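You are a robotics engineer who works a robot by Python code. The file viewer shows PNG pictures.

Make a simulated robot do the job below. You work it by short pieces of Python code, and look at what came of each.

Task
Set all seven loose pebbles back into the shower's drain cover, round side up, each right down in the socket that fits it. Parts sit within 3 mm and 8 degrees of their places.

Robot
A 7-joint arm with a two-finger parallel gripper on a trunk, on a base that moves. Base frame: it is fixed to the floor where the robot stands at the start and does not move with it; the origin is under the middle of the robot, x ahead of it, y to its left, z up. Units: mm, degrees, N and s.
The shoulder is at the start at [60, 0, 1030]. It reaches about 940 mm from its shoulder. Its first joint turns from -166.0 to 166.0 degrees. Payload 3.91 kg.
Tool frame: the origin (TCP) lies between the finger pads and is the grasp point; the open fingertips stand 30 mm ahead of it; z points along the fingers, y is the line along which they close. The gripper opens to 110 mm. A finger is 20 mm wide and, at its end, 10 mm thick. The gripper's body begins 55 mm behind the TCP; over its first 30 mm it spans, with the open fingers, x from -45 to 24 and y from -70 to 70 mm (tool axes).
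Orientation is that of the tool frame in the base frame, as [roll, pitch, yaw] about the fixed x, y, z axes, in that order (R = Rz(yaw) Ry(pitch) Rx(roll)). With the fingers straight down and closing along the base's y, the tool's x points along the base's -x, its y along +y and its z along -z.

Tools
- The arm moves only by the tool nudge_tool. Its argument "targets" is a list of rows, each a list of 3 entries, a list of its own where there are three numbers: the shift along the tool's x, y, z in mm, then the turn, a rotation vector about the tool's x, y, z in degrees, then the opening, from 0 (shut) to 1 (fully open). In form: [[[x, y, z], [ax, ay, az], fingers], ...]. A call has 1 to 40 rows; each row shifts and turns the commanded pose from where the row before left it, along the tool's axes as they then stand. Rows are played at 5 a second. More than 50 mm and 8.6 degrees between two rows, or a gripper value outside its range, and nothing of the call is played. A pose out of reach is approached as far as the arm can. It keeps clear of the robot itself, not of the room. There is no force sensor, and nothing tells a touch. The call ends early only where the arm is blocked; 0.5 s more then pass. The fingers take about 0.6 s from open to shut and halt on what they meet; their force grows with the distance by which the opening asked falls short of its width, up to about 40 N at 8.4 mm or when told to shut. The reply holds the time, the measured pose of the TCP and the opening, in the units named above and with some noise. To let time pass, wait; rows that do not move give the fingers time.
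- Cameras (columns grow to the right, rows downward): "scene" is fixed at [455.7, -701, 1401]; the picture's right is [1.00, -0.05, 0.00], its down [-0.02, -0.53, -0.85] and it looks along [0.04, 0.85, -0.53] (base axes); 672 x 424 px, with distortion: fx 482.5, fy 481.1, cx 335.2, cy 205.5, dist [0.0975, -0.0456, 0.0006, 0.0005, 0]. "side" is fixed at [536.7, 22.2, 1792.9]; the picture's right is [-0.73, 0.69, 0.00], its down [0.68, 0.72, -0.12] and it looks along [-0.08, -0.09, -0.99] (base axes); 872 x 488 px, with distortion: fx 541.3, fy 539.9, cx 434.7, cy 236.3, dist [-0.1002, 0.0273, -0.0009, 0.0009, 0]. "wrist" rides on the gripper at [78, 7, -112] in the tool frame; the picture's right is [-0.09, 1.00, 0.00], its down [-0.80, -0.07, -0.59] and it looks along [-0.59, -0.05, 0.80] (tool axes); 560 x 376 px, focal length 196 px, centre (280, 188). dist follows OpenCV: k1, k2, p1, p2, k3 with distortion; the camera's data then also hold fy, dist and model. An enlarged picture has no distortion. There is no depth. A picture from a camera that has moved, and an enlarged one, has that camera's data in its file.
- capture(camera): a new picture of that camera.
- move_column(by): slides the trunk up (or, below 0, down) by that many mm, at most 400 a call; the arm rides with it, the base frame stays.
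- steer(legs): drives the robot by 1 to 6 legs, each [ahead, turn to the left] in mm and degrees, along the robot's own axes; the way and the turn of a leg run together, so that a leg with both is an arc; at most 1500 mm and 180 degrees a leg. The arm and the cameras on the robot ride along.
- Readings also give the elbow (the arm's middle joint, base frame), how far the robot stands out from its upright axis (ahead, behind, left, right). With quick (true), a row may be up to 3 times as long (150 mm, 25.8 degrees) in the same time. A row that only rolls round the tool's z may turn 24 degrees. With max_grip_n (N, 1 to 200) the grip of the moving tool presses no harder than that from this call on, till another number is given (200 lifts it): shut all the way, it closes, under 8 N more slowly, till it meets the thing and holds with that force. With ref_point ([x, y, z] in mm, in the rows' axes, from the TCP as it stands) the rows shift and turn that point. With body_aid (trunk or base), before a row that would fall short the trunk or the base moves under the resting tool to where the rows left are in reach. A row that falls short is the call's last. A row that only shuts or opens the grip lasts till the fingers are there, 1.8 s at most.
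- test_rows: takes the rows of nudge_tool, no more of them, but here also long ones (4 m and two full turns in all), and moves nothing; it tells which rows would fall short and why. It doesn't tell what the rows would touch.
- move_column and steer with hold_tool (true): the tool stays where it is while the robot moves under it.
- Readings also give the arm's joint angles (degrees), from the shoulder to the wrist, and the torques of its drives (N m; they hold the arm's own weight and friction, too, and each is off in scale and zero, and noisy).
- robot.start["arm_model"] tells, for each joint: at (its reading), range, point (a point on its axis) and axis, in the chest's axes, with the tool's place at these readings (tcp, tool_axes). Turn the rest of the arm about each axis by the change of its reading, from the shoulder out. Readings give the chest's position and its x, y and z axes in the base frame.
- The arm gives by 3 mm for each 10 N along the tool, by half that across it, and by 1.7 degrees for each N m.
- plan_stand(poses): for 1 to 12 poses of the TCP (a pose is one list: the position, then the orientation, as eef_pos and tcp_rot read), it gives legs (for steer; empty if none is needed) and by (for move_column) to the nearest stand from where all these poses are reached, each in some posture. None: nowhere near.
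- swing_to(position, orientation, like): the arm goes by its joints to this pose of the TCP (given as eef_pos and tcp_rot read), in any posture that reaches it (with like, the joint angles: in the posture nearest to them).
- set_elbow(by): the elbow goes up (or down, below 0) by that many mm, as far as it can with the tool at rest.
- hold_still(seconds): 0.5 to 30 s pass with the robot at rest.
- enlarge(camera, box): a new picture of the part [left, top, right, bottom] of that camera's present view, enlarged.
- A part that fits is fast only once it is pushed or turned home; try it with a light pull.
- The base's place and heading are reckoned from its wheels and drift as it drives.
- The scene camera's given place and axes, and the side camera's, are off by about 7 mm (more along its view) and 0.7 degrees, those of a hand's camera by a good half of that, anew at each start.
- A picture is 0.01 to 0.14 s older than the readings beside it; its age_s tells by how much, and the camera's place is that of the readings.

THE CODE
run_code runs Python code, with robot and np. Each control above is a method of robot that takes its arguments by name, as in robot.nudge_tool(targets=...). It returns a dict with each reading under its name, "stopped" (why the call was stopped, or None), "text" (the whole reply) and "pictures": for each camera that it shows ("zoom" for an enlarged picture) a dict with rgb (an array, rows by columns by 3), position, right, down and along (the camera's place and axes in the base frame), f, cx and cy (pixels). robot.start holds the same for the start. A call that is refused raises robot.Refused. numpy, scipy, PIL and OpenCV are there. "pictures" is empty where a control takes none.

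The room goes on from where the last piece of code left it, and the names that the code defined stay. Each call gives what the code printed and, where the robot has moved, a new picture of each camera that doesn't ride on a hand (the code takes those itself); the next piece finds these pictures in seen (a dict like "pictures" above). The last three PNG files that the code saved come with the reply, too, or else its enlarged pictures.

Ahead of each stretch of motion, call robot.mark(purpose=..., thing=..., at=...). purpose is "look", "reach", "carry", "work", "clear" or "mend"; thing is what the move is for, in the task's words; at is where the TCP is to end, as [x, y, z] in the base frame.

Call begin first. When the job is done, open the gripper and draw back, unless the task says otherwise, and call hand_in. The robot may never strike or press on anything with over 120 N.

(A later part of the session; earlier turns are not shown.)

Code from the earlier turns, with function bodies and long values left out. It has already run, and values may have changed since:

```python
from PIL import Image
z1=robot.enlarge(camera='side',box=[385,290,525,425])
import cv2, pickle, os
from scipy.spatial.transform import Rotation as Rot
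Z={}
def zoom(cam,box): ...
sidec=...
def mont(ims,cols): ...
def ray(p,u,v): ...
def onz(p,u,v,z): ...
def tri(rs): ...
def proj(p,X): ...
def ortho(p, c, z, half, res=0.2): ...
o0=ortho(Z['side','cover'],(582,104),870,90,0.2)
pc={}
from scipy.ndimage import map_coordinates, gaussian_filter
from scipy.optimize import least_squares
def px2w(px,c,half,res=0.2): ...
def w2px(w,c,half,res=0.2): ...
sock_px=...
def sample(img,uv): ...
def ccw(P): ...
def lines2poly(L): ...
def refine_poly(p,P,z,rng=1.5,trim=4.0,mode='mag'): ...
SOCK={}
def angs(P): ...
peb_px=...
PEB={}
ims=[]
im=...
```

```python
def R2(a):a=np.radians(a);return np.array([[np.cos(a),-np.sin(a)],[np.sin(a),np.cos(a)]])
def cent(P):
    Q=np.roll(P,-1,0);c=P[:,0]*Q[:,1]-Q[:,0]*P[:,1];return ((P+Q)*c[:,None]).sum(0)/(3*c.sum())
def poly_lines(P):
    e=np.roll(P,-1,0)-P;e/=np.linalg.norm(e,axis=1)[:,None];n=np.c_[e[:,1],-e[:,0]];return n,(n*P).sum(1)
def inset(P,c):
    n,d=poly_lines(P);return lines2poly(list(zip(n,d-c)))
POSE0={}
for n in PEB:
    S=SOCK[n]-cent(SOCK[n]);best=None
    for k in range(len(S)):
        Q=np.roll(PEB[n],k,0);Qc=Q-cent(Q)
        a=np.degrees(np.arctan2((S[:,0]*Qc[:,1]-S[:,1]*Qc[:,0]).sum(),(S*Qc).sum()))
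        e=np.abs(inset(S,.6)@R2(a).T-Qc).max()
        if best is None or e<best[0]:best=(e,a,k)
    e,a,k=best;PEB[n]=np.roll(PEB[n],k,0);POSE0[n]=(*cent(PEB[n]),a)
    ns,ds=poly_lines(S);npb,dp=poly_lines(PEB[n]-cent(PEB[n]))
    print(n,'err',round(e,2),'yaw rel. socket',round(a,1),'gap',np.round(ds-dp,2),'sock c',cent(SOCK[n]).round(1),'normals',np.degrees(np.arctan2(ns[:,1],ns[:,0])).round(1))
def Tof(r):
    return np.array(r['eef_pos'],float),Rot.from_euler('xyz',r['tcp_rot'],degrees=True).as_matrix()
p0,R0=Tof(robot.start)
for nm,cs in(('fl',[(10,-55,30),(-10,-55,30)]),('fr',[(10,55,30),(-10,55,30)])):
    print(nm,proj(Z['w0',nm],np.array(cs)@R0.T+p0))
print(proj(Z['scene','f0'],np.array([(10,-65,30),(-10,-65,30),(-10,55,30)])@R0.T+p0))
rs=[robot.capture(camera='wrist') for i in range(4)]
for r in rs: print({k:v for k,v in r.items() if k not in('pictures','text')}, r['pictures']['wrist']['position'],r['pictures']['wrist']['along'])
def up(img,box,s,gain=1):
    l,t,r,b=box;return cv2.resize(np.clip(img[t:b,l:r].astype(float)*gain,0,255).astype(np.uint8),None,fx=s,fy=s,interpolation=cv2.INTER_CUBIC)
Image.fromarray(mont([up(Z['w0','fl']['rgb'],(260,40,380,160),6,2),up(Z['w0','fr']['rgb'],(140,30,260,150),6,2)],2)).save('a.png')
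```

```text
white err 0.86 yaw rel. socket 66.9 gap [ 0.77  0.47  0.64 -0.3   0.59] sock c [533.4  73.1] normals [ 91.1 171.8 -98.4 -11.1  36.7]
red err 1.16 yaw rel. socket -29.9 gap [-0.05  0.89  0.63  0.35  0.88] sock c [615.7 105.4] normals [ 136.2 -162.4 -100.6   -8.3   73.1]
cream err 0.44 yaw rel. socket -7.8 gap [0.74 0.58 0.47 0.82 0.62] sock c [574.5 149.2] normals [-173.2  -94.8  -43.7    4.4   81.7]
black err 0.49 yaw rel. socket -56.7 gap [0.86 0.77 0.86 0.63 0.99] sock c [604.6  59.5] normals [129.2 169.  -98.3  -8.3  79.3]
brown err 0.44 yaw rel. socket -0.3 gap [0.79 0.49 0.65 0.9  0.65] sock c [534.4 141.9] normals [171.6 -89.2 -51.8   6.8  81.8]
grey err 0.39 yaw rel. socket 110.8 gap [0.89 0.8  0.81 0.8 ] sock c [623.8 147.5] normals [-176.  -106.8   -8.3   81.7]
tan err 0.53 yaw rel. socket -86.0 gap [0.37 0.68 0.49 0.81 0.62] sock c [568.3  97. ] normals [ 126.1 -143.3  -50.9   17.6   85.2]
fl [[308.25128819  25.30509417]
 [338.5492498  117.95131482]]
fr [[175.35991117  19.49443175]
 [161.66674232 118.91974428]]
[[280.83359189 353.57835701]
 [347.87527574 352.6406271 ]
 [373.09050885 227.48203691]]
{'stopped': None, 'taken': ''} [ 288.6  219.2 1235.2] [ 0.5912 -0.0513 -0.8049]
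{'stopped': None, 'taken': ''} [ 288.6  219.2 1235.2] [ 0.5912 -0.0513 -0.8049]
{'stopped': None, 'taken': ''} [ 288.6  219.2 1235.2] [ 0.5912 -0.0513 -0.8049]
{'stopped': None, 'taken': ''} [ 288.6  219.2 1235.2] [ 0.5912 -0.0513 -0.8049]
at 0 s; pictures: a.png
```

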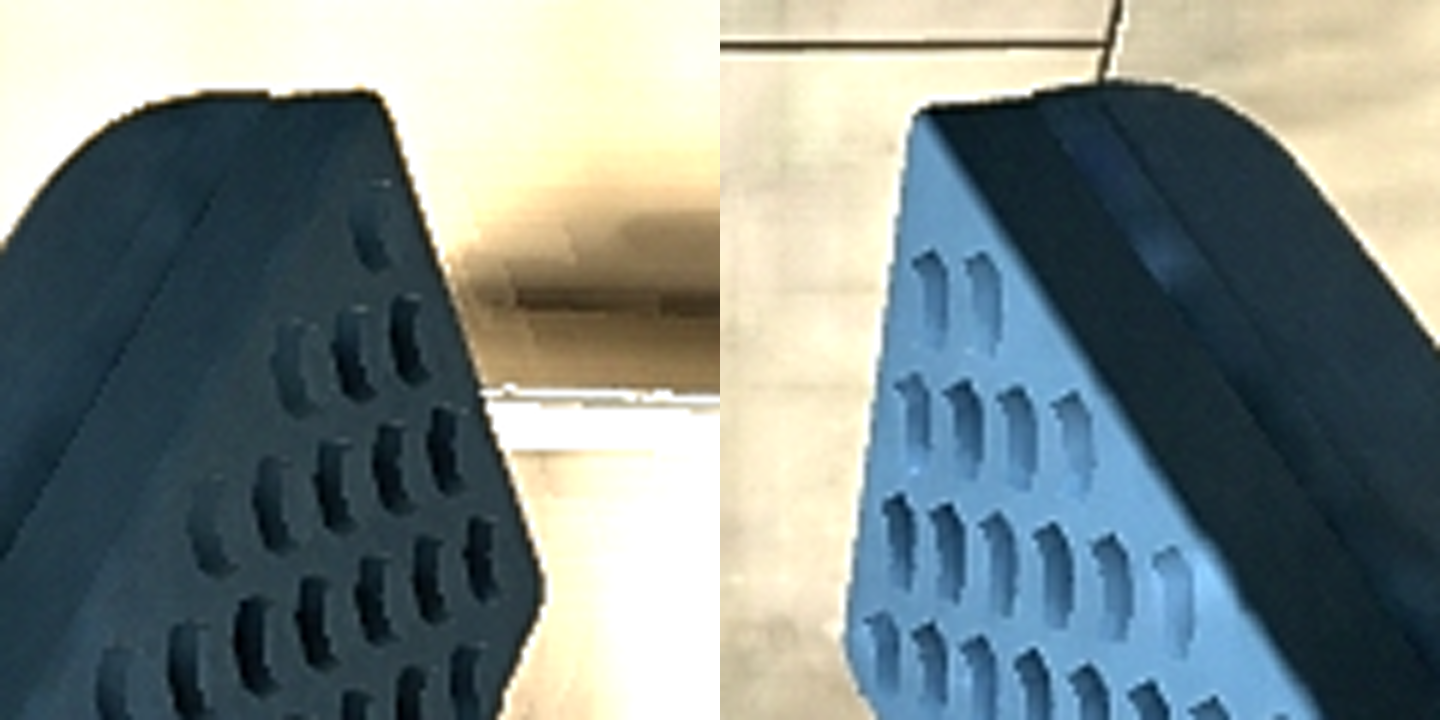

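```python
RD=np.diag([-1.,1,-1])
def Rpsi(psi):return Rot.from_euler('z',psi,degrees=True).as_matrix()@RD
def psi_of(R):return np.degrees(np.arctan2(-R[1,0],-R[0,0]))
CMD={'p':np.array([366.1,213.2,1123.9]),'R':Rpsi(0),'g':1.0}
LAST=robot.start;LOG=[]
def rows_from(poses):
    p,R=CMD['p'].copy(),CMD['R'].copy();rows=[]
    for q,Q,g in poses:
        rows.append([[float(x) for x in R.T@(q-p)],[float(x) for x in Rot.from_matrix(R.T@Q).as_rotvec(degrees=True)],float(g)]);p,R=q,Q
    return rows
def play(poses,**kw):
    global LAST
    r=robot.nudge_tool(targets=rows_from(poses),**kw)
    CMD['p'],CMD['R'],CMD['g']=np.array(poses[-1][0],float),poses[-1][1],poses[-1][2]
    LAST=r;p,R=Tof(r);LOG.append((CMD['p'].copy(),CMD['R'].copy(),p,R))
    print('t',r['clock'],'pos',p,'psi',round(psi_of(R),2),'w',r['width'],'dev',(p-CMD['p']).round(2),Rot.from_matrix(R@CMD['R'].T).as_rotvec(degrees=True).round(2),'stopped',r['stopped'],'q',r['joint angles'])
    return r
def path(wps,w=None,v=42,blend=30,g_span=(0,1)):
    # wps: (x,y,z,psi); corners rounded; eased at both ends
    P=[np.r_[CMD['p'],psi_of(CMD['R'])]]+[np.array(x,float) for x in wps]
    pts=[P[0]]
    for i in range(1,len(P)-1):
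        a,b,c=P[i-1],P[i],P[i+1];la,lc=np.linalg.norm((a-b)[:3]),np.linalg.norm((c-b)[:3])
        A=b+(a-b)*min(.5,blend/la);C=b+(c-b)*min(.5,blend/lc)
        pts+=[(1-t)**2*A+2*t*(1-t)*b+t*t*C for t in np.linspace(0,1,12)]
    pts=np.array(pts+[P[-1]]);d=np.diff(pts,axis=0)
    s=np.r_[0,np.cumsum(np.maximum(np.linalg.norm(d[:,:3],axis=1)/v,np.abs(d[:,3])/8.2)+1e-9)]
    N=1
    while True:
        k=np.arange(N)+.5;wt=np.minimum(1,np.minimum(k/1.8,(N-k)/2.2))
        if wt.sum()>=s[-1]:break
        N+=1
    ss=np.cumsum(wt)/wt.sum()*s[-1];g0=CMD['g'];g1=g0 if w is None else w/110
    out=[]
    for x in ss:
        q=np.array([np.interp(x,s,pts[:,j]) for j in range(4)])
        f=np.clip((x/s[-1]-g_span[0])/(g_span[1]-g_span[0]),0,1)
        out.append((q[:3],Rpsi(q[3]),g0+(g1-g0)*f))
    return out
def go(wps,**kw):return play(path(wps,**kw))
def zoom_at(cam,X,mm,base=None,minw=None):
    # enlarged picture around world point X, about mm wide
    b=base or (robot.capture(camera=cam)['pictures'][cam])
    u,v=proj(b,X)[0];dist=(np.array(X)-b['position'])@b['along'];H,W=b['rgb'].shape[:2]
    hw=max(mm*b['f']/dist,W/6)/2;hh=hw*H/W
    u=np.clip(u,hw,W-hw);v=np.clip(v,hh,H-hh)
    p=zoom(cam,[float(u-hw),float(v-hh),float(u+hw),float(v+hh)])
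    p['cam']=cam;p['tool']=Tof(LAST);p['width']=LAST['width'];p['stop']=len(LOG);return p
robot.mark(purpose='reach',thing='red pebble',at=[625,-253,885])
go([(500,90,1010,-8)])
V1=zoom_at('wrist',[582,108,870],270)
Image.fromarray(mont([robot.capture(camera='wrist')['pictures']['wrist']['rgb'],V1['rgb']],2)).save('a.png')
```

```text
t 2.1 pos [ 499.8   89.7 1010.1] psi -8.0 w 109.9 dev [-0.2 -0.3  0.1] [ 0.2  -0.03  0.  ] stopped None q [-4.1, 16.1, 8.7, 109.2, -2.7, 54.9, 22.0]
at 2 s; pictures: scene, side, a.png
```

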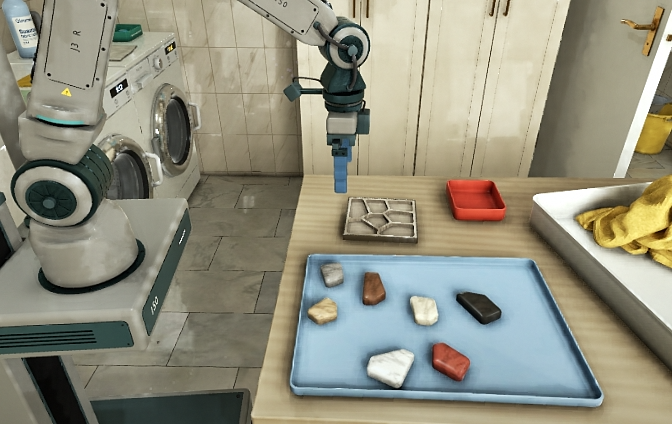

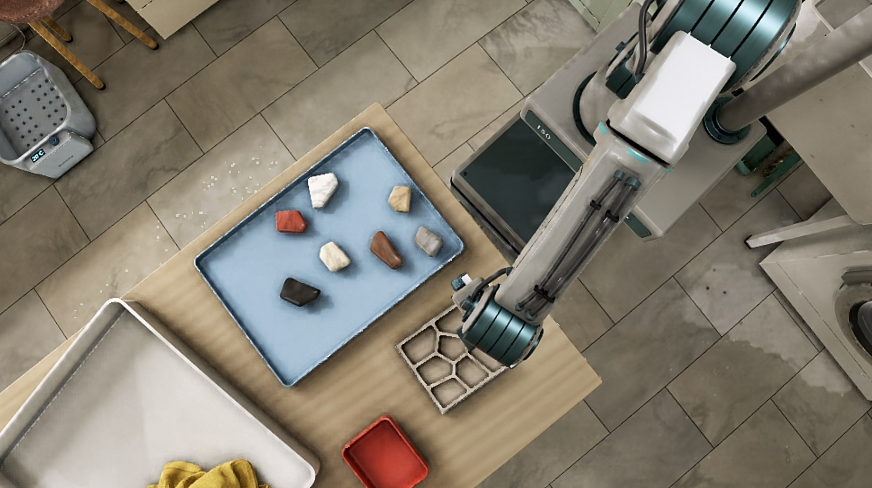

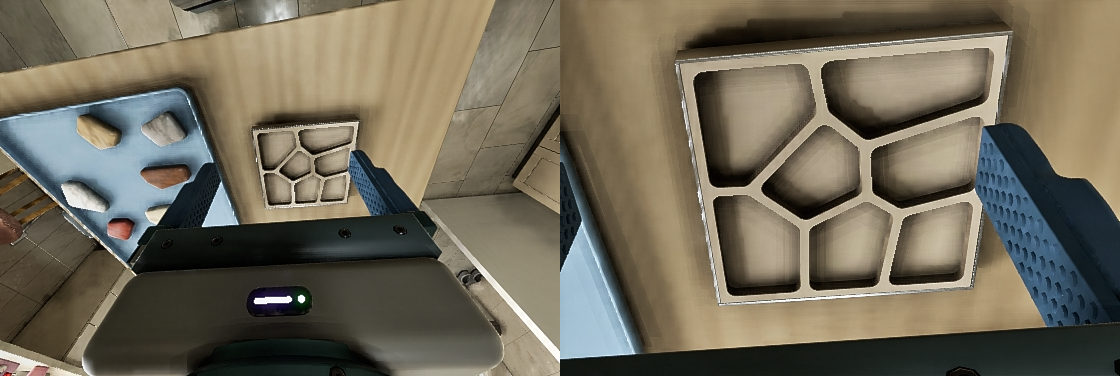

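```python
def tag(p,cam,stop=0,r=None):
    r=r or robot.start;p['cam']=cam;p['tool']=Tof(r);p['width']=r['width'];p['stop']=stop;return p
for k,p in Z.items():tag(p,{'side':'side','scene':'scene','w0':'wrist'}[k[0]])
V1b=zoom_at('wrist',[582,108,870],170)
for n in sidec: Z['w1',n]=zoom_at('wrist',pc[n],60)
Z['scene','f1']=zoom_at('scene',[500,90,1000],100)
CAL={'side':np.zeros(6),'scene':np.zeros(6),'wrist':np.zeros(6)};DV={}
def cor(p,cal=None,dv=None):
    x=(cal or CAL)[p['cam']];R=np.array([p['right'],p['down'],p['along']]).T
    U,_,Vt=np.linalg.svd(R);R=U@Vt
    pos=np.array(p['position'])+R@x[:3];R=R@Rot.from_rotvec(x[3:],degrees=True).as_matrix()
    if p['cam']=='wrist':
        d=(DV if dv is None else dv).get(p['stop'])
        if d is not None:
            Q=Rot.from_rotvec(d[3:],degrees=True).as_matrix();c=p['tool'][0];pos=c+Q@(pos-c)+d[:3];R=Q@R
    q=dict(p);q.update(position=pos,right=R[:,0],down=R[:,1],along=R[:,2]);return q
za=tag(z1['pictures']['zoom'],'side')
cobs=[(za,0,(460,30)),(za,1,(222,197)),(za,2,(391,443)),(za,3,(629,270)),
(Z['scene','cover'],0,(109,297)),(Z['scene','cover'],1,(558,318)),(Z['scene','cover'],2,(541,89)),(Z['scene','cover'],3,(144,72)),
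(V1,0,(117,58)),(V1,1,(160,303)),(V1,2,(417,287)),(V1,3,(452,31)),
(Z['w0','cov'],1,(161,318)),(Z['w0','cov'],2,(428,327)),(Z['w0','cov'],3,(438,105))]
fobs=[(Z['w0','fl'],(10,-55,30),(323.8,55.0)),(Z['w0','fl'],(-10,-55,30),(351.2,139.2)),(Z['w0','fr'],(10,55,30),(172.8,47.8)),(Z['w0','fr'],(-10,55,30),(160.5,138.3))]
SIG={'side':np.r_[7,7,12,.7,.7,.7],'scene':np.r_[7,7,12,.7,.7,.7],'wrist':np.r_[4,4,6,.45,.45,.45]}
def f(x):
    cal=dict(side=x[:6],scene=x[6:12],wrist=x[12:18]);C=np.c_[x[18:26].reshape(4,2),np.full(4,x[26])]
    r=[cal[k]/SIG[k] for k in cal]
    for p,i,uv in cobs:r.append((proj(cor(p,cal),C[i])[0]-uv)/1.5)
    for p,X,uv in fobs:r.append((proj(cor(p,cal),p['tool'][0]+p['tool'][1]@np.array(X))[0]-uv)/5)
    return np.concatenate(r)
s=least_squares(f,np.r_[np.zeros(18),502,50,640,29,660,166,523,186,870])
print(s.x.round(2),s.fun.round(1))
CAL0=dict(CAL);CAL=dict(side=s.x[:6],scene=s.x[6:12],wrist=s.x[12:18]);ZC=s.x[26]
def transfer(P,p,z0,z1,cal0):
    uv=proj(cor(p,cal0),np.c_[P,np.full(len(P),z0)]);q=cor(p);return np.array([onz(q,u,v,z1)[:2] for u,v in uv])
SOCKW={n:transfer(SOCK[n],Z['side','cover'],870,ZC,CAL0) for n in SOCK}
def draw(p,polys,s=1,col=(255,0,0),im=None):
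    if im is None: im=cv2.resize(p['rgb'],None,fx=s,fy=s,interpolation=cv2.INTER_CUBIC)
    q=cor(p)
    for P in polys:cv2.polylines(im,[np.round(((proj(q,P)+.5)*s-.5)*16).astype(np.int32)],True,col,1,cv2.LINE_AA,4)
    return im
def z3(P,z):return np.c_[P,np.full(len(P),z)]
Image.fromarray(mont([draw(p,[z3(P,ZC) for P in SOCKW.values()],1.4) for p in(V1,V1b,Z['w0','cov'],Z['scene','cover'])],2)).save('a.png')
Image.fromarray(mont([Z['w1',n]['rgb'] for n in sidec]+[Z['scene','f1']['rgb'][:376,56:616]],3)).save('b.png')
```

```text
[ 5.5000e-01 -1.2400e+00 -8.1300e+00 -2.0000e-02  1.0000e-02 -6.0000e-02
 -5.3000e-01  3.6600e+00  5.3000e+00  2.6000e-01 -4.5000e-01  3.6000e-01
 -1.0000e-01 -4.0400e+00 -4.4100e+00 -1.0000e-02 -3.7000e-01  1.0000e-01
  4.9787e+02  5.0650e+01  6.3637e+02  3.0560e+01  6.5641e+02  1.6922e+02
  5.1835e+02  1.8855e+02  8.6946e+02] [ 0.1 -0.2 -0.7 -0.   0.  -0.1 -0.1  0.5  0.4  0.4 -0.6  0.5 -0.  -1.
 -0.7 -0.  -0.8  0.2  0.2 -0.7  0.5  0.2 -0.2  0.6 -0.5 -0.1  0.1 -0.3
  0.1  0.7 -0.5 -0.5  0.3  0.1  0.2  0.3  0.5  0.4 -1.3 -0.2  0.5 -0.6
 -0.2 -0.3  0.3  0.4 -0.2  0.1 -0.1 -0.7  0.2  0.1  0.  -0.3 -0.   0.6]
at 2 s; pictures: a.png, b.png
```

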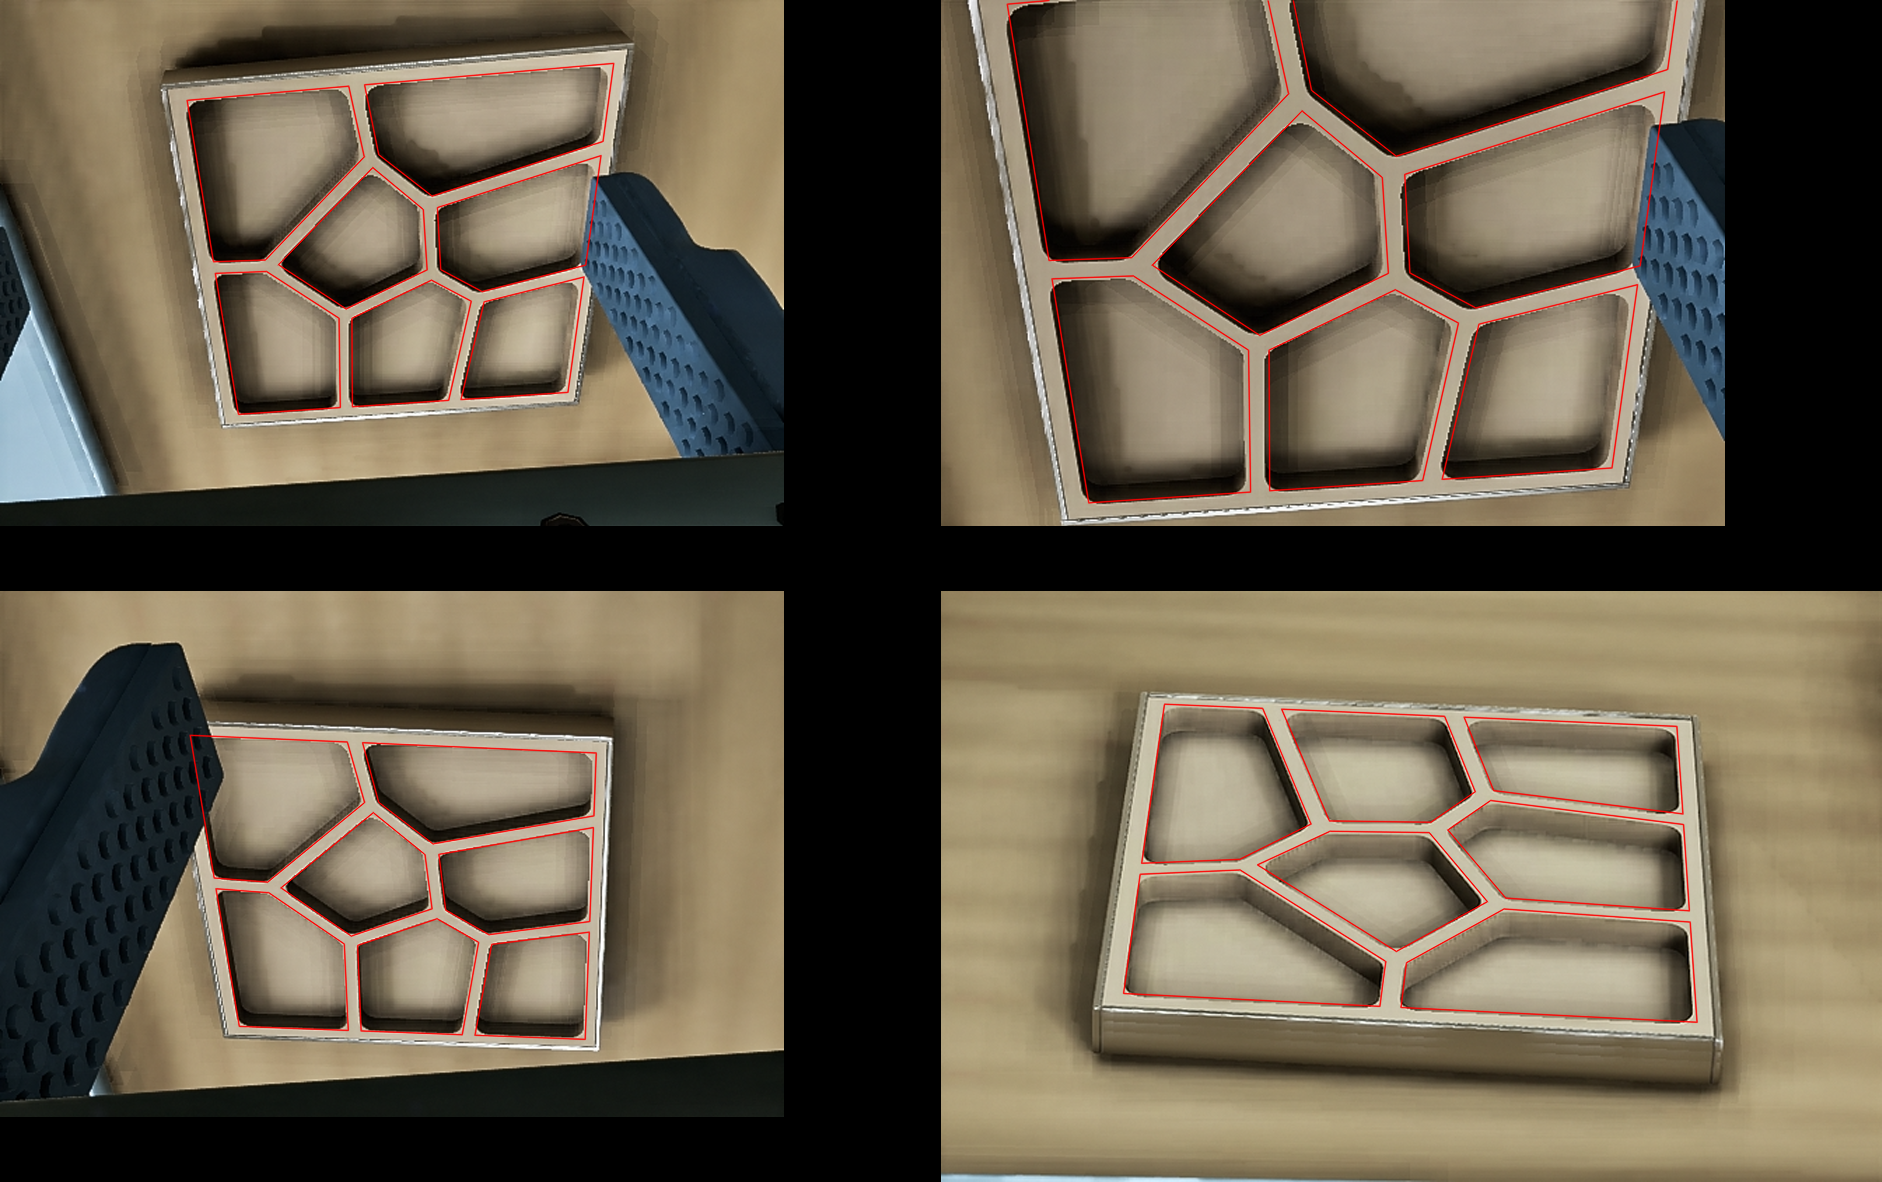

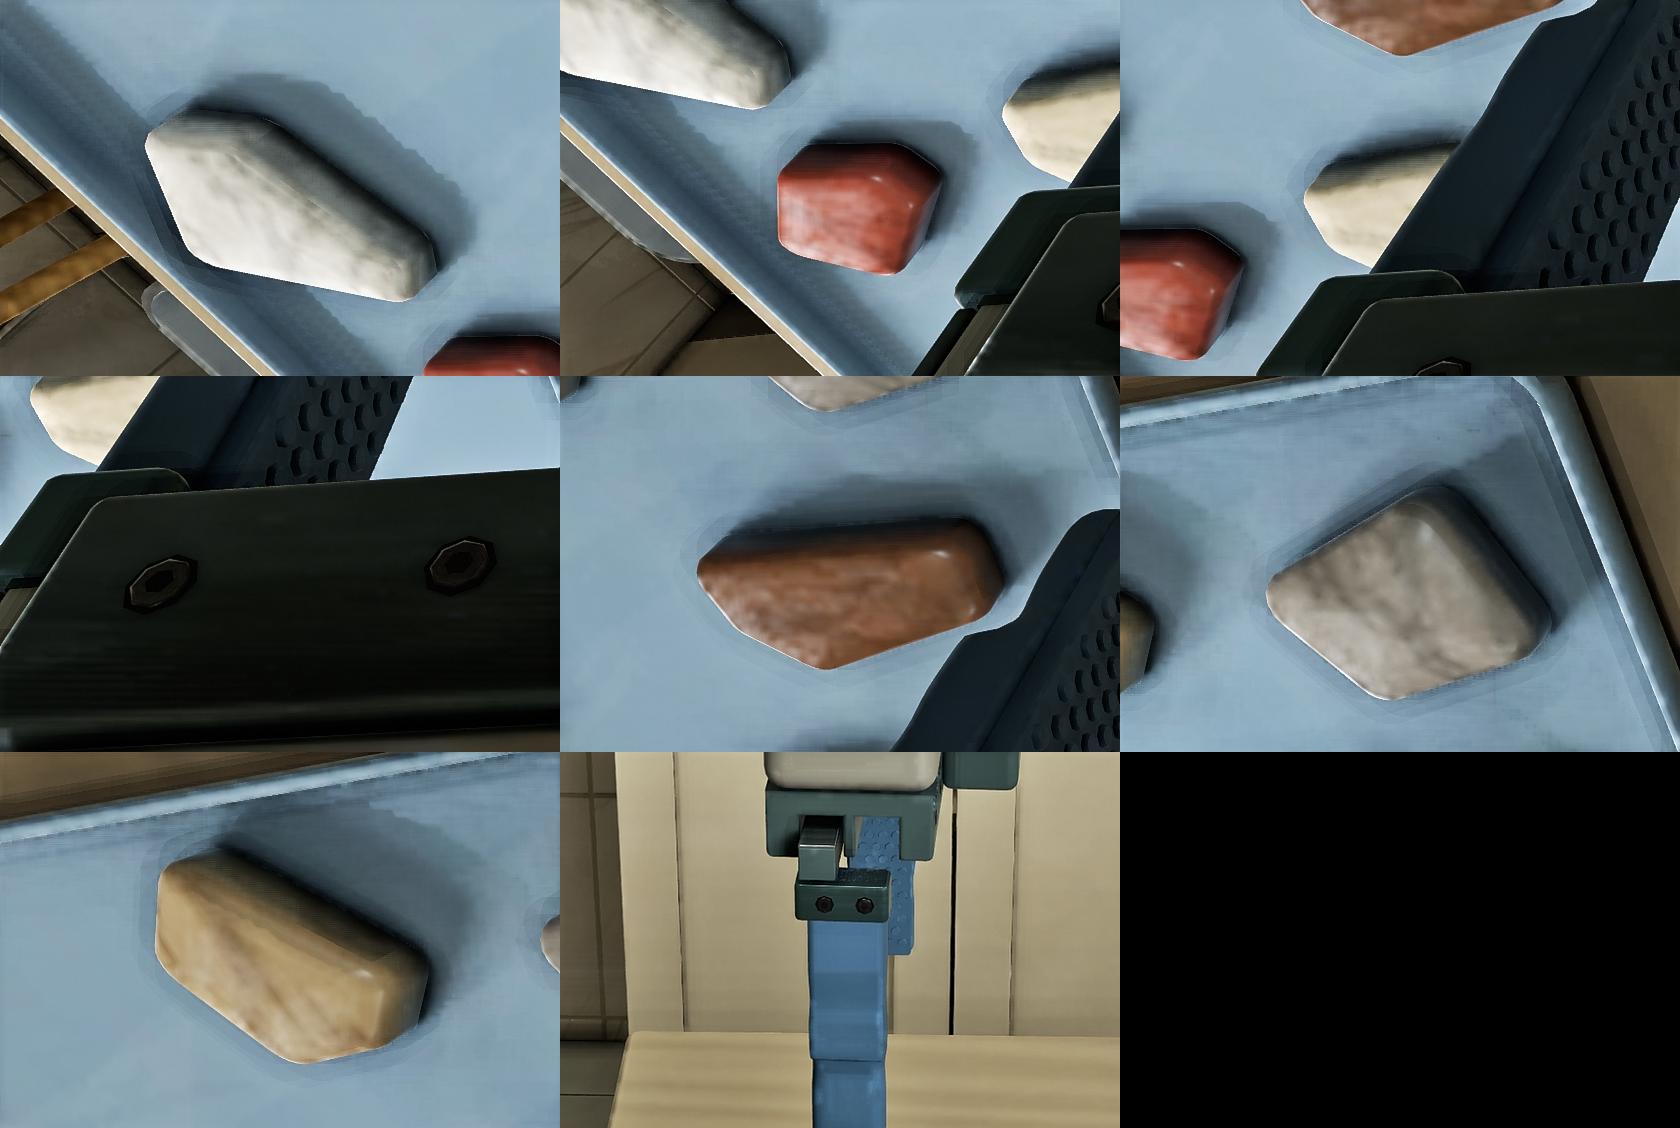

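```python
import time
from scipy.spatial import ConvexHull
from scipy.sparse import lil_matrix
def round_poly(P,r,m=6):
    n,d=poly_lines(P);C=inset(P,r);out=[]
    for i in range(len(P)):
        a0=np.arctan2(n[i-1,1],n[i-1,0]);a1=np.arctan2(n[i,1],n[i,0]);da=(a1-a0)%(2*np.pi)
        aa=a0+da*np.linspace(0,1,m);out.append(C[i]+r*np.c_[np.cos(aa),np.sin(aa)])
    return np.concatenate(out)
def outline_n(P,r,m=6):
    n,d=poly_lines(P);out=[]
    for i in range(len(P)):
        a0=np.arctan2(n[i-1,1],n[i-1,0]);a1=np.arctan2(n[i,1],n[i,0]);da=(a1-a0)%(2*np.pi)
        aa=a0+da*np.linspace(0,1,m);out.append(np.c_[np.cos(aa),np.sin(aa)])
    N=np.concatenate(out);return np.repeat(inset(P,r),m,0)+r*N,N
# shape: clearance, corner r, bottom chamfer inset, chamfer height, top round width, top round height
SHP=np.array([0.7,5.5,1.0,1.2,5,5.])
def peb_model(S,H,shp):
    c,r,cb,hb,a,b=shp
    O,N=outline_n(inset(S-cent(S),c),r)
    rings=[z3(O-cb*N,0),z3(O,hb)]
    for t in np.radians([0,18,36,54,72,90]):rings.append(z3(O-a*(1-np.cos(t))*N,H-b+b*np.sin(t)))
    return np.concatenate(rings)
def place(M,x,y,z,yaw):
    return np.c_[M[:,:2]@R2(yaw).T+[x,y],M[:,2]+z]
def finger_pts(w,sg):
    pts=[(x,sg*(w/2+y),z) for x in(-11,11) for (y,z) in((-1.5,31),(11,31),(-1.5,-60),(20,-60),(17,5))]
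    return np.array(pts,float)
def occl_mask(p):
    H,W=p['rgb'].shape[:2];m=np.zeros((H,W),np.uint8);q=cor(p);t,R=p['tool']
    parts=[finger_pts(p['width'],1),finger_pts(p['width'],-1)]
    if p['cam']=='wrist':parts.append(np.array([(x,y,z) for x in(-45,22) for y in(-75,75) for z in(-52,-80)],float))
    else:parts.append(np.array([(x,y,z) for x in(-50,30) for y in(-80,80) for z in(-45,-300)],float))
    for P in parts:
        uv=proj(q,P@R.T+t);cv2.fillConvexPoly(m,cv2.convexHull(np.clip(uv,-1e5,1e5).astype(np.int32)),1)
    return m
def lab(p):
    if 'lab' not in p:p['lab']=cv2.cvtColor(p['rgb'].astype(np.float32)/255,cv2.COLOR_RGB2Lab)
    return p['lab']
def edge_search(p,U,Nn,rng,mode,mask=None):
    H,W=p['rgb'].shape[:2];oo=np.arange(-rng-2,rng+2.01,.25);T=np.c_[-Nn[:,1],Nn[:,0]]
    ok=(U[:,0]>rng+3)&(U[:,0]<W-rng-4)&(U[:,1]>rng+3)&(U[:,1]<H-rng-4)
    if mask is not None:
        mm=cv2.dilate(mask,np.ones((7,7),np.uint8));ok[ok]&=mm[U[ok,1].astype(int),U[ok,0].astype(int)]==0
    U,Nn,T=U[ok],Nn[ok],T[ok]
    if len(U)==0:return ok,U,np.zeros(0)
    pr=0
    for ds in(-2,-1,0,1,2):
        Q=U[:,None]+oo[None,:,None]*Nn[:,None]+ds*T[:,None]
        pr=pr+sample(lab(p),Q.reshape(-1,2)).reshape(len(U),len(oo),3)/5
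    g=gaussian_filter(pr,(0,3,0),order=(0,1,0))*4
    sc=g[...,0] if mode=='up' else np.sqrt(g[...,0]**2+4*g[...,1]**2+4*g[...,2]**2)
    sc=sc*np.exp(-.5*(oo/(rng*1.2))**2);sc[:,:8]=0;sc[:,-8:]=0
    k=sc.argmax(1);return ok,U+oo[k][:,None]*Nn,sc.max(1)
def sock_obs(p,names,rng,mask=None,S=None,step=2.5):
    q=cor(p);S=S or SOCKW;U=[];Nn=[];idx=[]
    for n in names:
        P=S[n]
        for i in range(len(P)):
            a,b=P[i],P[(i+1)%len(P)];l=np.linalg.norm(b-a);t=(b-a)/l;no=np.array([t[1],-t[0]])
            ss=np.arange(6,l-5.9,step);X=a+ss[:,None]*t
            u=proj(q,z3(X,ZC));tt=proj(q,z3(X+t,ZC))-u;tt/=np.linalg.norm(tt,axis=1)[:,None];nn=np.c_[tt[:,1],-tt[:,0]]
            nn*=np.sign(((proj(q,z3(X+no,ZC))-u)*nn).sum(1))[:,None]
            U.append(u);Nn.append(nn);idx+=[(VO[n]+i,VO[n]+(i+1)%len(P))]*len(ss)
    U,Nn,idx=np.concatenate(U),np.concatenate(Nn),np.array(idx)
    ok,E,sc=edge_search(p,U,Nn,rng,'up',mask);g=sc>2.5
    return dict(p=p,E=E[g],idx=idx[ok][g],N=Nn[ok][g])
NAMES=list(SOCK);VO={};k=0
for n in NAMES:VO[n]=k;k+=len(SOCK[n])
NV=k
def sock_res(o,q,V,zc,bias=0):
    uv=proj(q,z3(V,zc));a,b=uv[o['idx'][:,0]],uv[o['idx'][:,1]];t=b-a;t/=np.linalg.norm(t,axis=1)[:,None];n=np.c_[t[:,1],-t[:,0]];n*=np.sign((n*o['N']).sum(1))[:,None]
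    return ((o['E']-a)*n).sum(1)-bias
def sil_obs(p,X,rng,mask=None,step=8,thr=3):
    uv=proj(cor(p),X);h=uv[ConvexHull(uv).vertices];h=np.r_[h,h[:1]];s=np.r_[0,np.cumsum(np.linalg.norm(np.diff(h,axis=0),axis=1))]
    ss=np.arange(0,s[-1],step);I=lambda x:np.c_[np.interp(x%s[-1],s,h[:,0]),np.interp(x%s[-1],s,h[:,1])]
    U=I(ss);T=I(ss+2)-I(ss-2);T/=np.linalg.norm(T,axis=1)[:,None];Nn=np.c_[T[:,1],-T[:,0]]
    ok,E,sc=edge_search(p,U,Nn,rng,'mag',mask);g=sc>thr
    return dict(p=p,E=E[g],N=Nn[ok][g])
def sil_res(o,q,X):
    uv=proj(q,X);h=ConvexHull(uv).equations
    return (o['E']@h[:,:2].T+h[:,2]).max(1) if len(o['E']) else np.zeros(0)
def hull_draw(p,X,s=1,im=None,col=(0,255,0),o=None):
    uv=proj(cor(p),X);im=draw(p,[X[ConvexHull(uv).vertices]],s,col,im)
    if o is not None:
        for e in o['E']:cv2.circle(im,tuple(np.round((e+.5)*s-.5).astype(int)),1,(255,0,255),-1)
    return im
PP={}
for n in NAMES:
    P=transfer(PEB[n],Z['side',n],864,865,CAL0);PP[n]=np.r_[cent(P),POSE0[n][2],18.]
ZT=855.
def peb_world(n):return place(peb_model(SOCKW[n],PP[n][3],SHP),PP[n][0],PP[n][1],ZT,PP[n][2])
Image.fromarray(mont([hull_draw(Z['scene',n],peb_world(n))[40:380,150:520] for n in NAMES]+[np.zeros((5,5,3),np.uint8)]+[hull_draw(Z['w1',n],peb_world(n))[20:360,100:470] for n in NAMES],4)).save('a.png')
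```

```text
at 2 s; pictures: a.png
```

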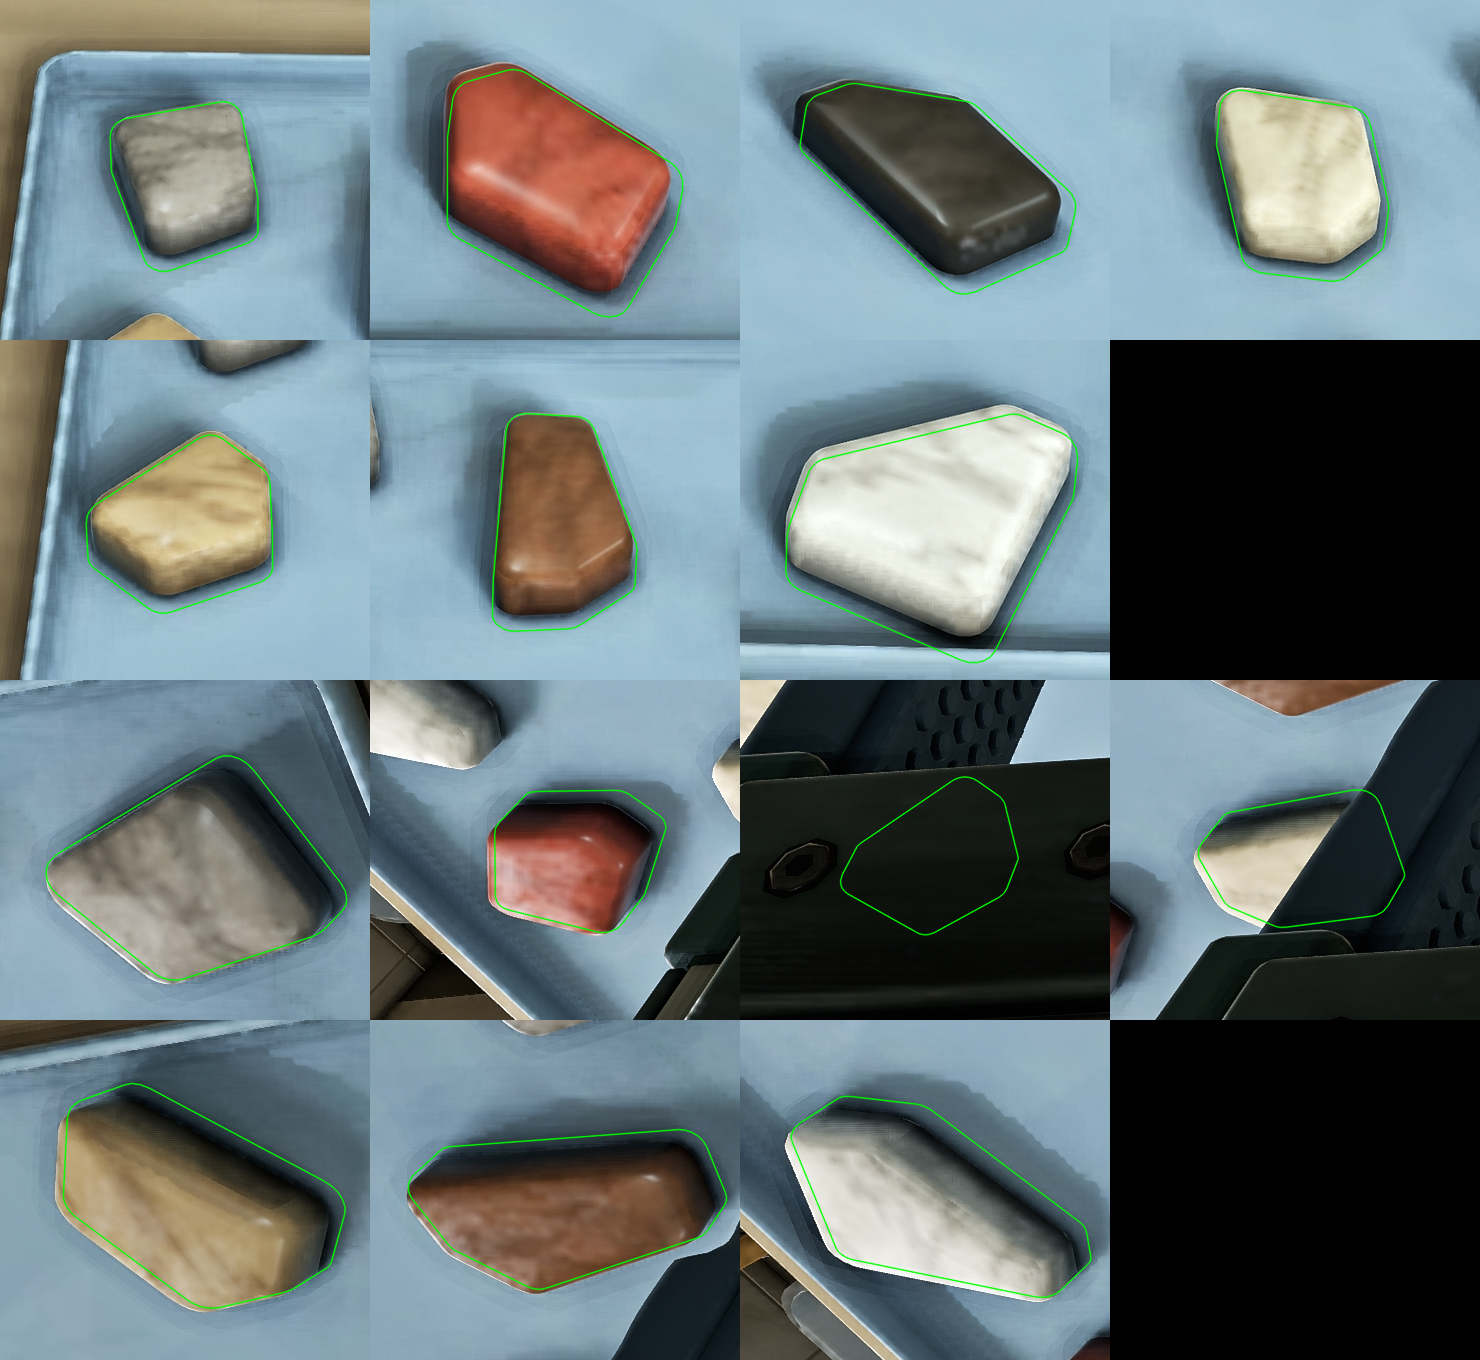

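```python
ZT=861.
for n in NAMES:PP[n][3]=13.5
SHP=np.array([0.7,5.5,1.0,1.2,4,4.])
SVIEWS=[(Z['side','cover'],NAMES),(Z['side','cov1'],NAMES),(Z['side','cov2'],NAMES),(Z['scene','cover'],NAMES),(Z['w0','cov'],NAMES),(V1,NAMES),(V1b,NAMES)]
PVIEWS=[(Z[c,n],n) for c in('side','scene','w1') for n in NAMES if not(c=='w1' and n in('black','cream'))]
FOBS=list(fobs)+[(Z['scene','f0'],(10,-60,30),(303.5,365)),(Z['scene','f0'],(-10,-60,30),(375.5,363.5))]
SO=[];PO=[]
def collect(rs,rp):
    global SO,PO
    SO=[sock_obs(p,ns,rs,occl_mask(p) if p['cam']=='wrist' or p['stop']>0 else None) for p,ns in SVIEWS]
    PO=[(sil_obs(p,peb_world(n),rp,occl_mask(p) if p['cam']=='wrist' or p['stop']>0 else None),n) for p,n in PVIEWS]
def ba(nfev=12,verbose=True):
    global CAL,DV,SOCKW,ZC,ZT,SHP
    stops=sorted({o['p']['stop'] for o in SO if o['p']['cam']=='wrist'}|{o['p']['stop'] for o,n in PO if o['p']['cam']=='wrist'})
    blocks=[('side',CAL['side']),('scene',CAL['scene']),('wrist',CAL['wrist']),('V',np.concatenate([SOCKW[n] for n in NAMES]).ravel()),('zc',[ZC]),('zt',[ZT]),('shp',SHP),('bias',[0,0.]),('fin',FIN)]+[(('p',n),PP[n]) for n in NAMES]+[(('d',s),DV.get(s,np.zeros(6))) for s in stops]
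    sl={};k=0
    for nm,v in blocks:sl[nm]=slice(k,k+len(v));k+=len(v)
    x0=np.concatenate([np.array(v,float) for nm,v in blocks])
    def un(x):
        g=lambda nm:x[sl[nm]]
        return g,{c:g(c) for c in CAL},{s:g(('d',s)) for s in stops},g('V').reshape(-1,2)
    terms=[]
    def deps(p):return [p['cam']]+([('d',p['stop'])] if p['cam']=='wrist' and p['stop'] in stops else [])
    def rob(r):return np.sign(r)*np.sqrt(np.log1p(r*r))
    def prior(x):
        g,cal,dv,V=un(x)
        return np.concatenate([cal[c]/SIG[c] for c in cal]+[dv[s]/np.r_[.25,.25,.25,.1,.1,.1] for s in stops]+[(g('shp')-[.7,5.5,1,1.2,4,4])/[.5,1,1,1,1.5,1.5],g('bias')/1,g('fin')/[1,.5,.7],np.array([g(('p',n))[3]-np.mean([g(('p',m))[3] for m in NAMES]) for n in NAMES])/1.5])
    terms.append((prior,[nm for nm,v in blocks if nm not in('V',)]))
    for o in SO:
        def t(x,o=o):
            g,cal,dv,V=un(x);return rob(sock_res(o,cor(o['p'],cal,dv),V,g('zc')[0],g('bias')[0])/.7)*.5
        terms.append((t,deps(o['p'])+['V','zc','bias']))
    for o,n in PO:
        def t(x,o=o,n=n):
            g,cal,dv,V=un(x);pp=g(('p',n));X=place(peb_model(V[VO[n]:VO[n]+len(SOCK[n])],pp[3],g('shp')),pp[0],pp[1],g('zt')[0],pp[2])
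            return rob((sil_res(o,cor(o['p'],cal,dv),X)-g('bias')[1])/1.0)*.4
        terms.append((t,deps(o['p'])+[('V',n),'zt','shp','bias',('p',n)]))
    for p,X,uv in FOBS:
        def t(x,p=p,X=X,uv=uv):
            g,cal,dv,V=un(x);X=np.array(X,float);fi=g('fin');X=X+[np.sign(X[0])*fi[0],np.sign(X[1])*fi[1],fi[2]]
            return (proj(cor(p,cal,{}),p['tool'][0]+p['tool'][1]@X)[0]-uv)/(2. if p['cam']=='wrist' else 4.)
        terms.append((t,[p['cam'],'fin']))
    def cols(ds):
        out=[]
        for d in ds:
            if isinstance(d,tuple) and d[0]=='V':out+=list(range(sl['V'].start+2*VO[d[1]],sl['V'].start+2*(VO[d[1]]+len(SOCK[d[1]]))))
            else:out+=list(range(sl[d].start,sl[d].stop))
        return out
    F=lambda x:np.concatenate([t(x) for t,d in terms])
    def J(x):
        Js=[]
        for t,d in terms:
            r=t(x);Jt=np.zeros((len(r),len(x)))
            for c in cols(d):
                y=x.copy();y[c]+=1e-4;Jt[:,c]=(t(y)-r)/1e-4
            Js.append(Jt)
        return np.concatenate(Js)
    s=least_squares(F,x0,J,max_nfev=nfev,x_scale='jac')
    g,CAL,dv,V=un(s.x);DV.update(dv);ZC=g('zc')[0];ZT=g('zt')[0];SHP=g('shp');FIN[:]=g('fin')
    for n in NAMES:SOCKW[n]=V[VO[n]:VO[n]+len(SOCK[n])].copy();PP[n]=g(('p',n)).copy()
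    if verbose:
        sd=np.sqrt(np.diag(np.linalg.pinv(s.jac.T@s.jac)))
        for nm,v in blocks:
            if nm!='V':print(nm,g(nm).round(2),'+-',sd[sl[nm]].round(2))
        print('cover c',V.mean(0).round(2),'sd',sd[sl['V']][:2].round(2),'cost',s.cost)
        print('sock med',[round(float(np.median(np.abs(sock_res(o,cor(o['p']),V,ZC)))),2) for o in SO])
        print('peb med',[round(float(np.median(np.abs(sil_res(o,cor(o['p']),peb_world(n))))),2) for o,n in PO])
FIN=np.zeros(3);np.set_printoptions(suppress=True,linewidth=200)
t0=time.time()
for rs,rp,vb in((4,9,0),(3,5,0),(2.5,3,1)):
    collect(rs,rp);ba(15,vb)
print(time.time()-t0)
Image.fromarray(mont([hull_draw(o['p'],peb_world(n),o=o)[o['p']['rgb'].shape[0]//2-170:o['p']['rgb'].shape[0]//2+170,o['p']['rgb'].shape[1]//2-185:o['p']['rgb'].shape[1]//2+185] for o,n in PO],5)).save('a.png')
```

```text
side [-2.53 -1.1  -5.68  0.05  0.28 -0.01] +- [2.87 2.68 2.16 0.17 0.18 0.15]
scene [-1.68 -2.32  4.72  0.11 -0.46  0.43] +- [2.12 1.21 2.57 0.05 0.13 0.09]
wrist [-0.41 -4.   -6.78 -0.07 -0.29  0.26] +- [0.36 0.53 0.91 0.09 0.1  0.12]
zc [873.1] +- [1.19]
zt [863.37] +- [1.32]
shp [0.93 7.   1.21 1.21 3.77 3.79] +- [0.14 0.23 0.63 0.55 1.07 0.67]
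bias [-0.11 -0.45] +- [0.12 0.49]
fin [-0.25  0.73  0.03] +- [0.21 0.27 0.69]
('p', 'grey') [471.43 -60.36 110.98  14.2 ] +- [0.64 0.64 0.36 0.76]
('p', 'red') [ 622.79 -249.82  -29.75   14.19] +- [1.15 1.27 0.45 0.74]
('p', 'black') [ 694.39 -148.87  -56.9    14.13] +- [1.14 1.1  0.41 0.77]
('p', 'cream') [ 608.31 -152.23   -7.8    14.08] +- [0.97 0.99 0.51 0.79]
('p', 'tan') [ 454.88 -147.66  -86.42   14.54] +- [0.78 0.87 0.58 0.75]
('p', 'brown') [535.92 -99.15  -0.13  14.04] +- [0.77 0.78 0.26 0.76]
('p', 'white') [ 543.19 -255.73   67.09   14.43] +- [1.06 1.22 0.28 0.72]
('d', 0) [ 0.06 -0.03  0.1  -0.03 -0.09 -0.12] +- [0.24 0.24 0.24 0.08 0.08 0.07]
('d', 1) [-0.09  0.05 -0.05  0.02  0.07  0.11] +- [0.24 0.24 0.24 0.08 0.08 0.08]
cover c [575.54 110.32] sd [0.81 0.46] cost 59.108768618718216
sock med [0.03, 0.19, 0.2, 0.02, 0.24, 0.24, 0.2]
peb med [0.24, 1.01, 1.8, 0.27, 0.26, 0.74, 0.37, 0.74, 0.53, 0.25, 0.53, 0.3, 0.79, 0.48, 0.25, 0.65, 0.53, 0.22, 0.47]
35.32488012313843
at 2 s; pictures: a.png
```

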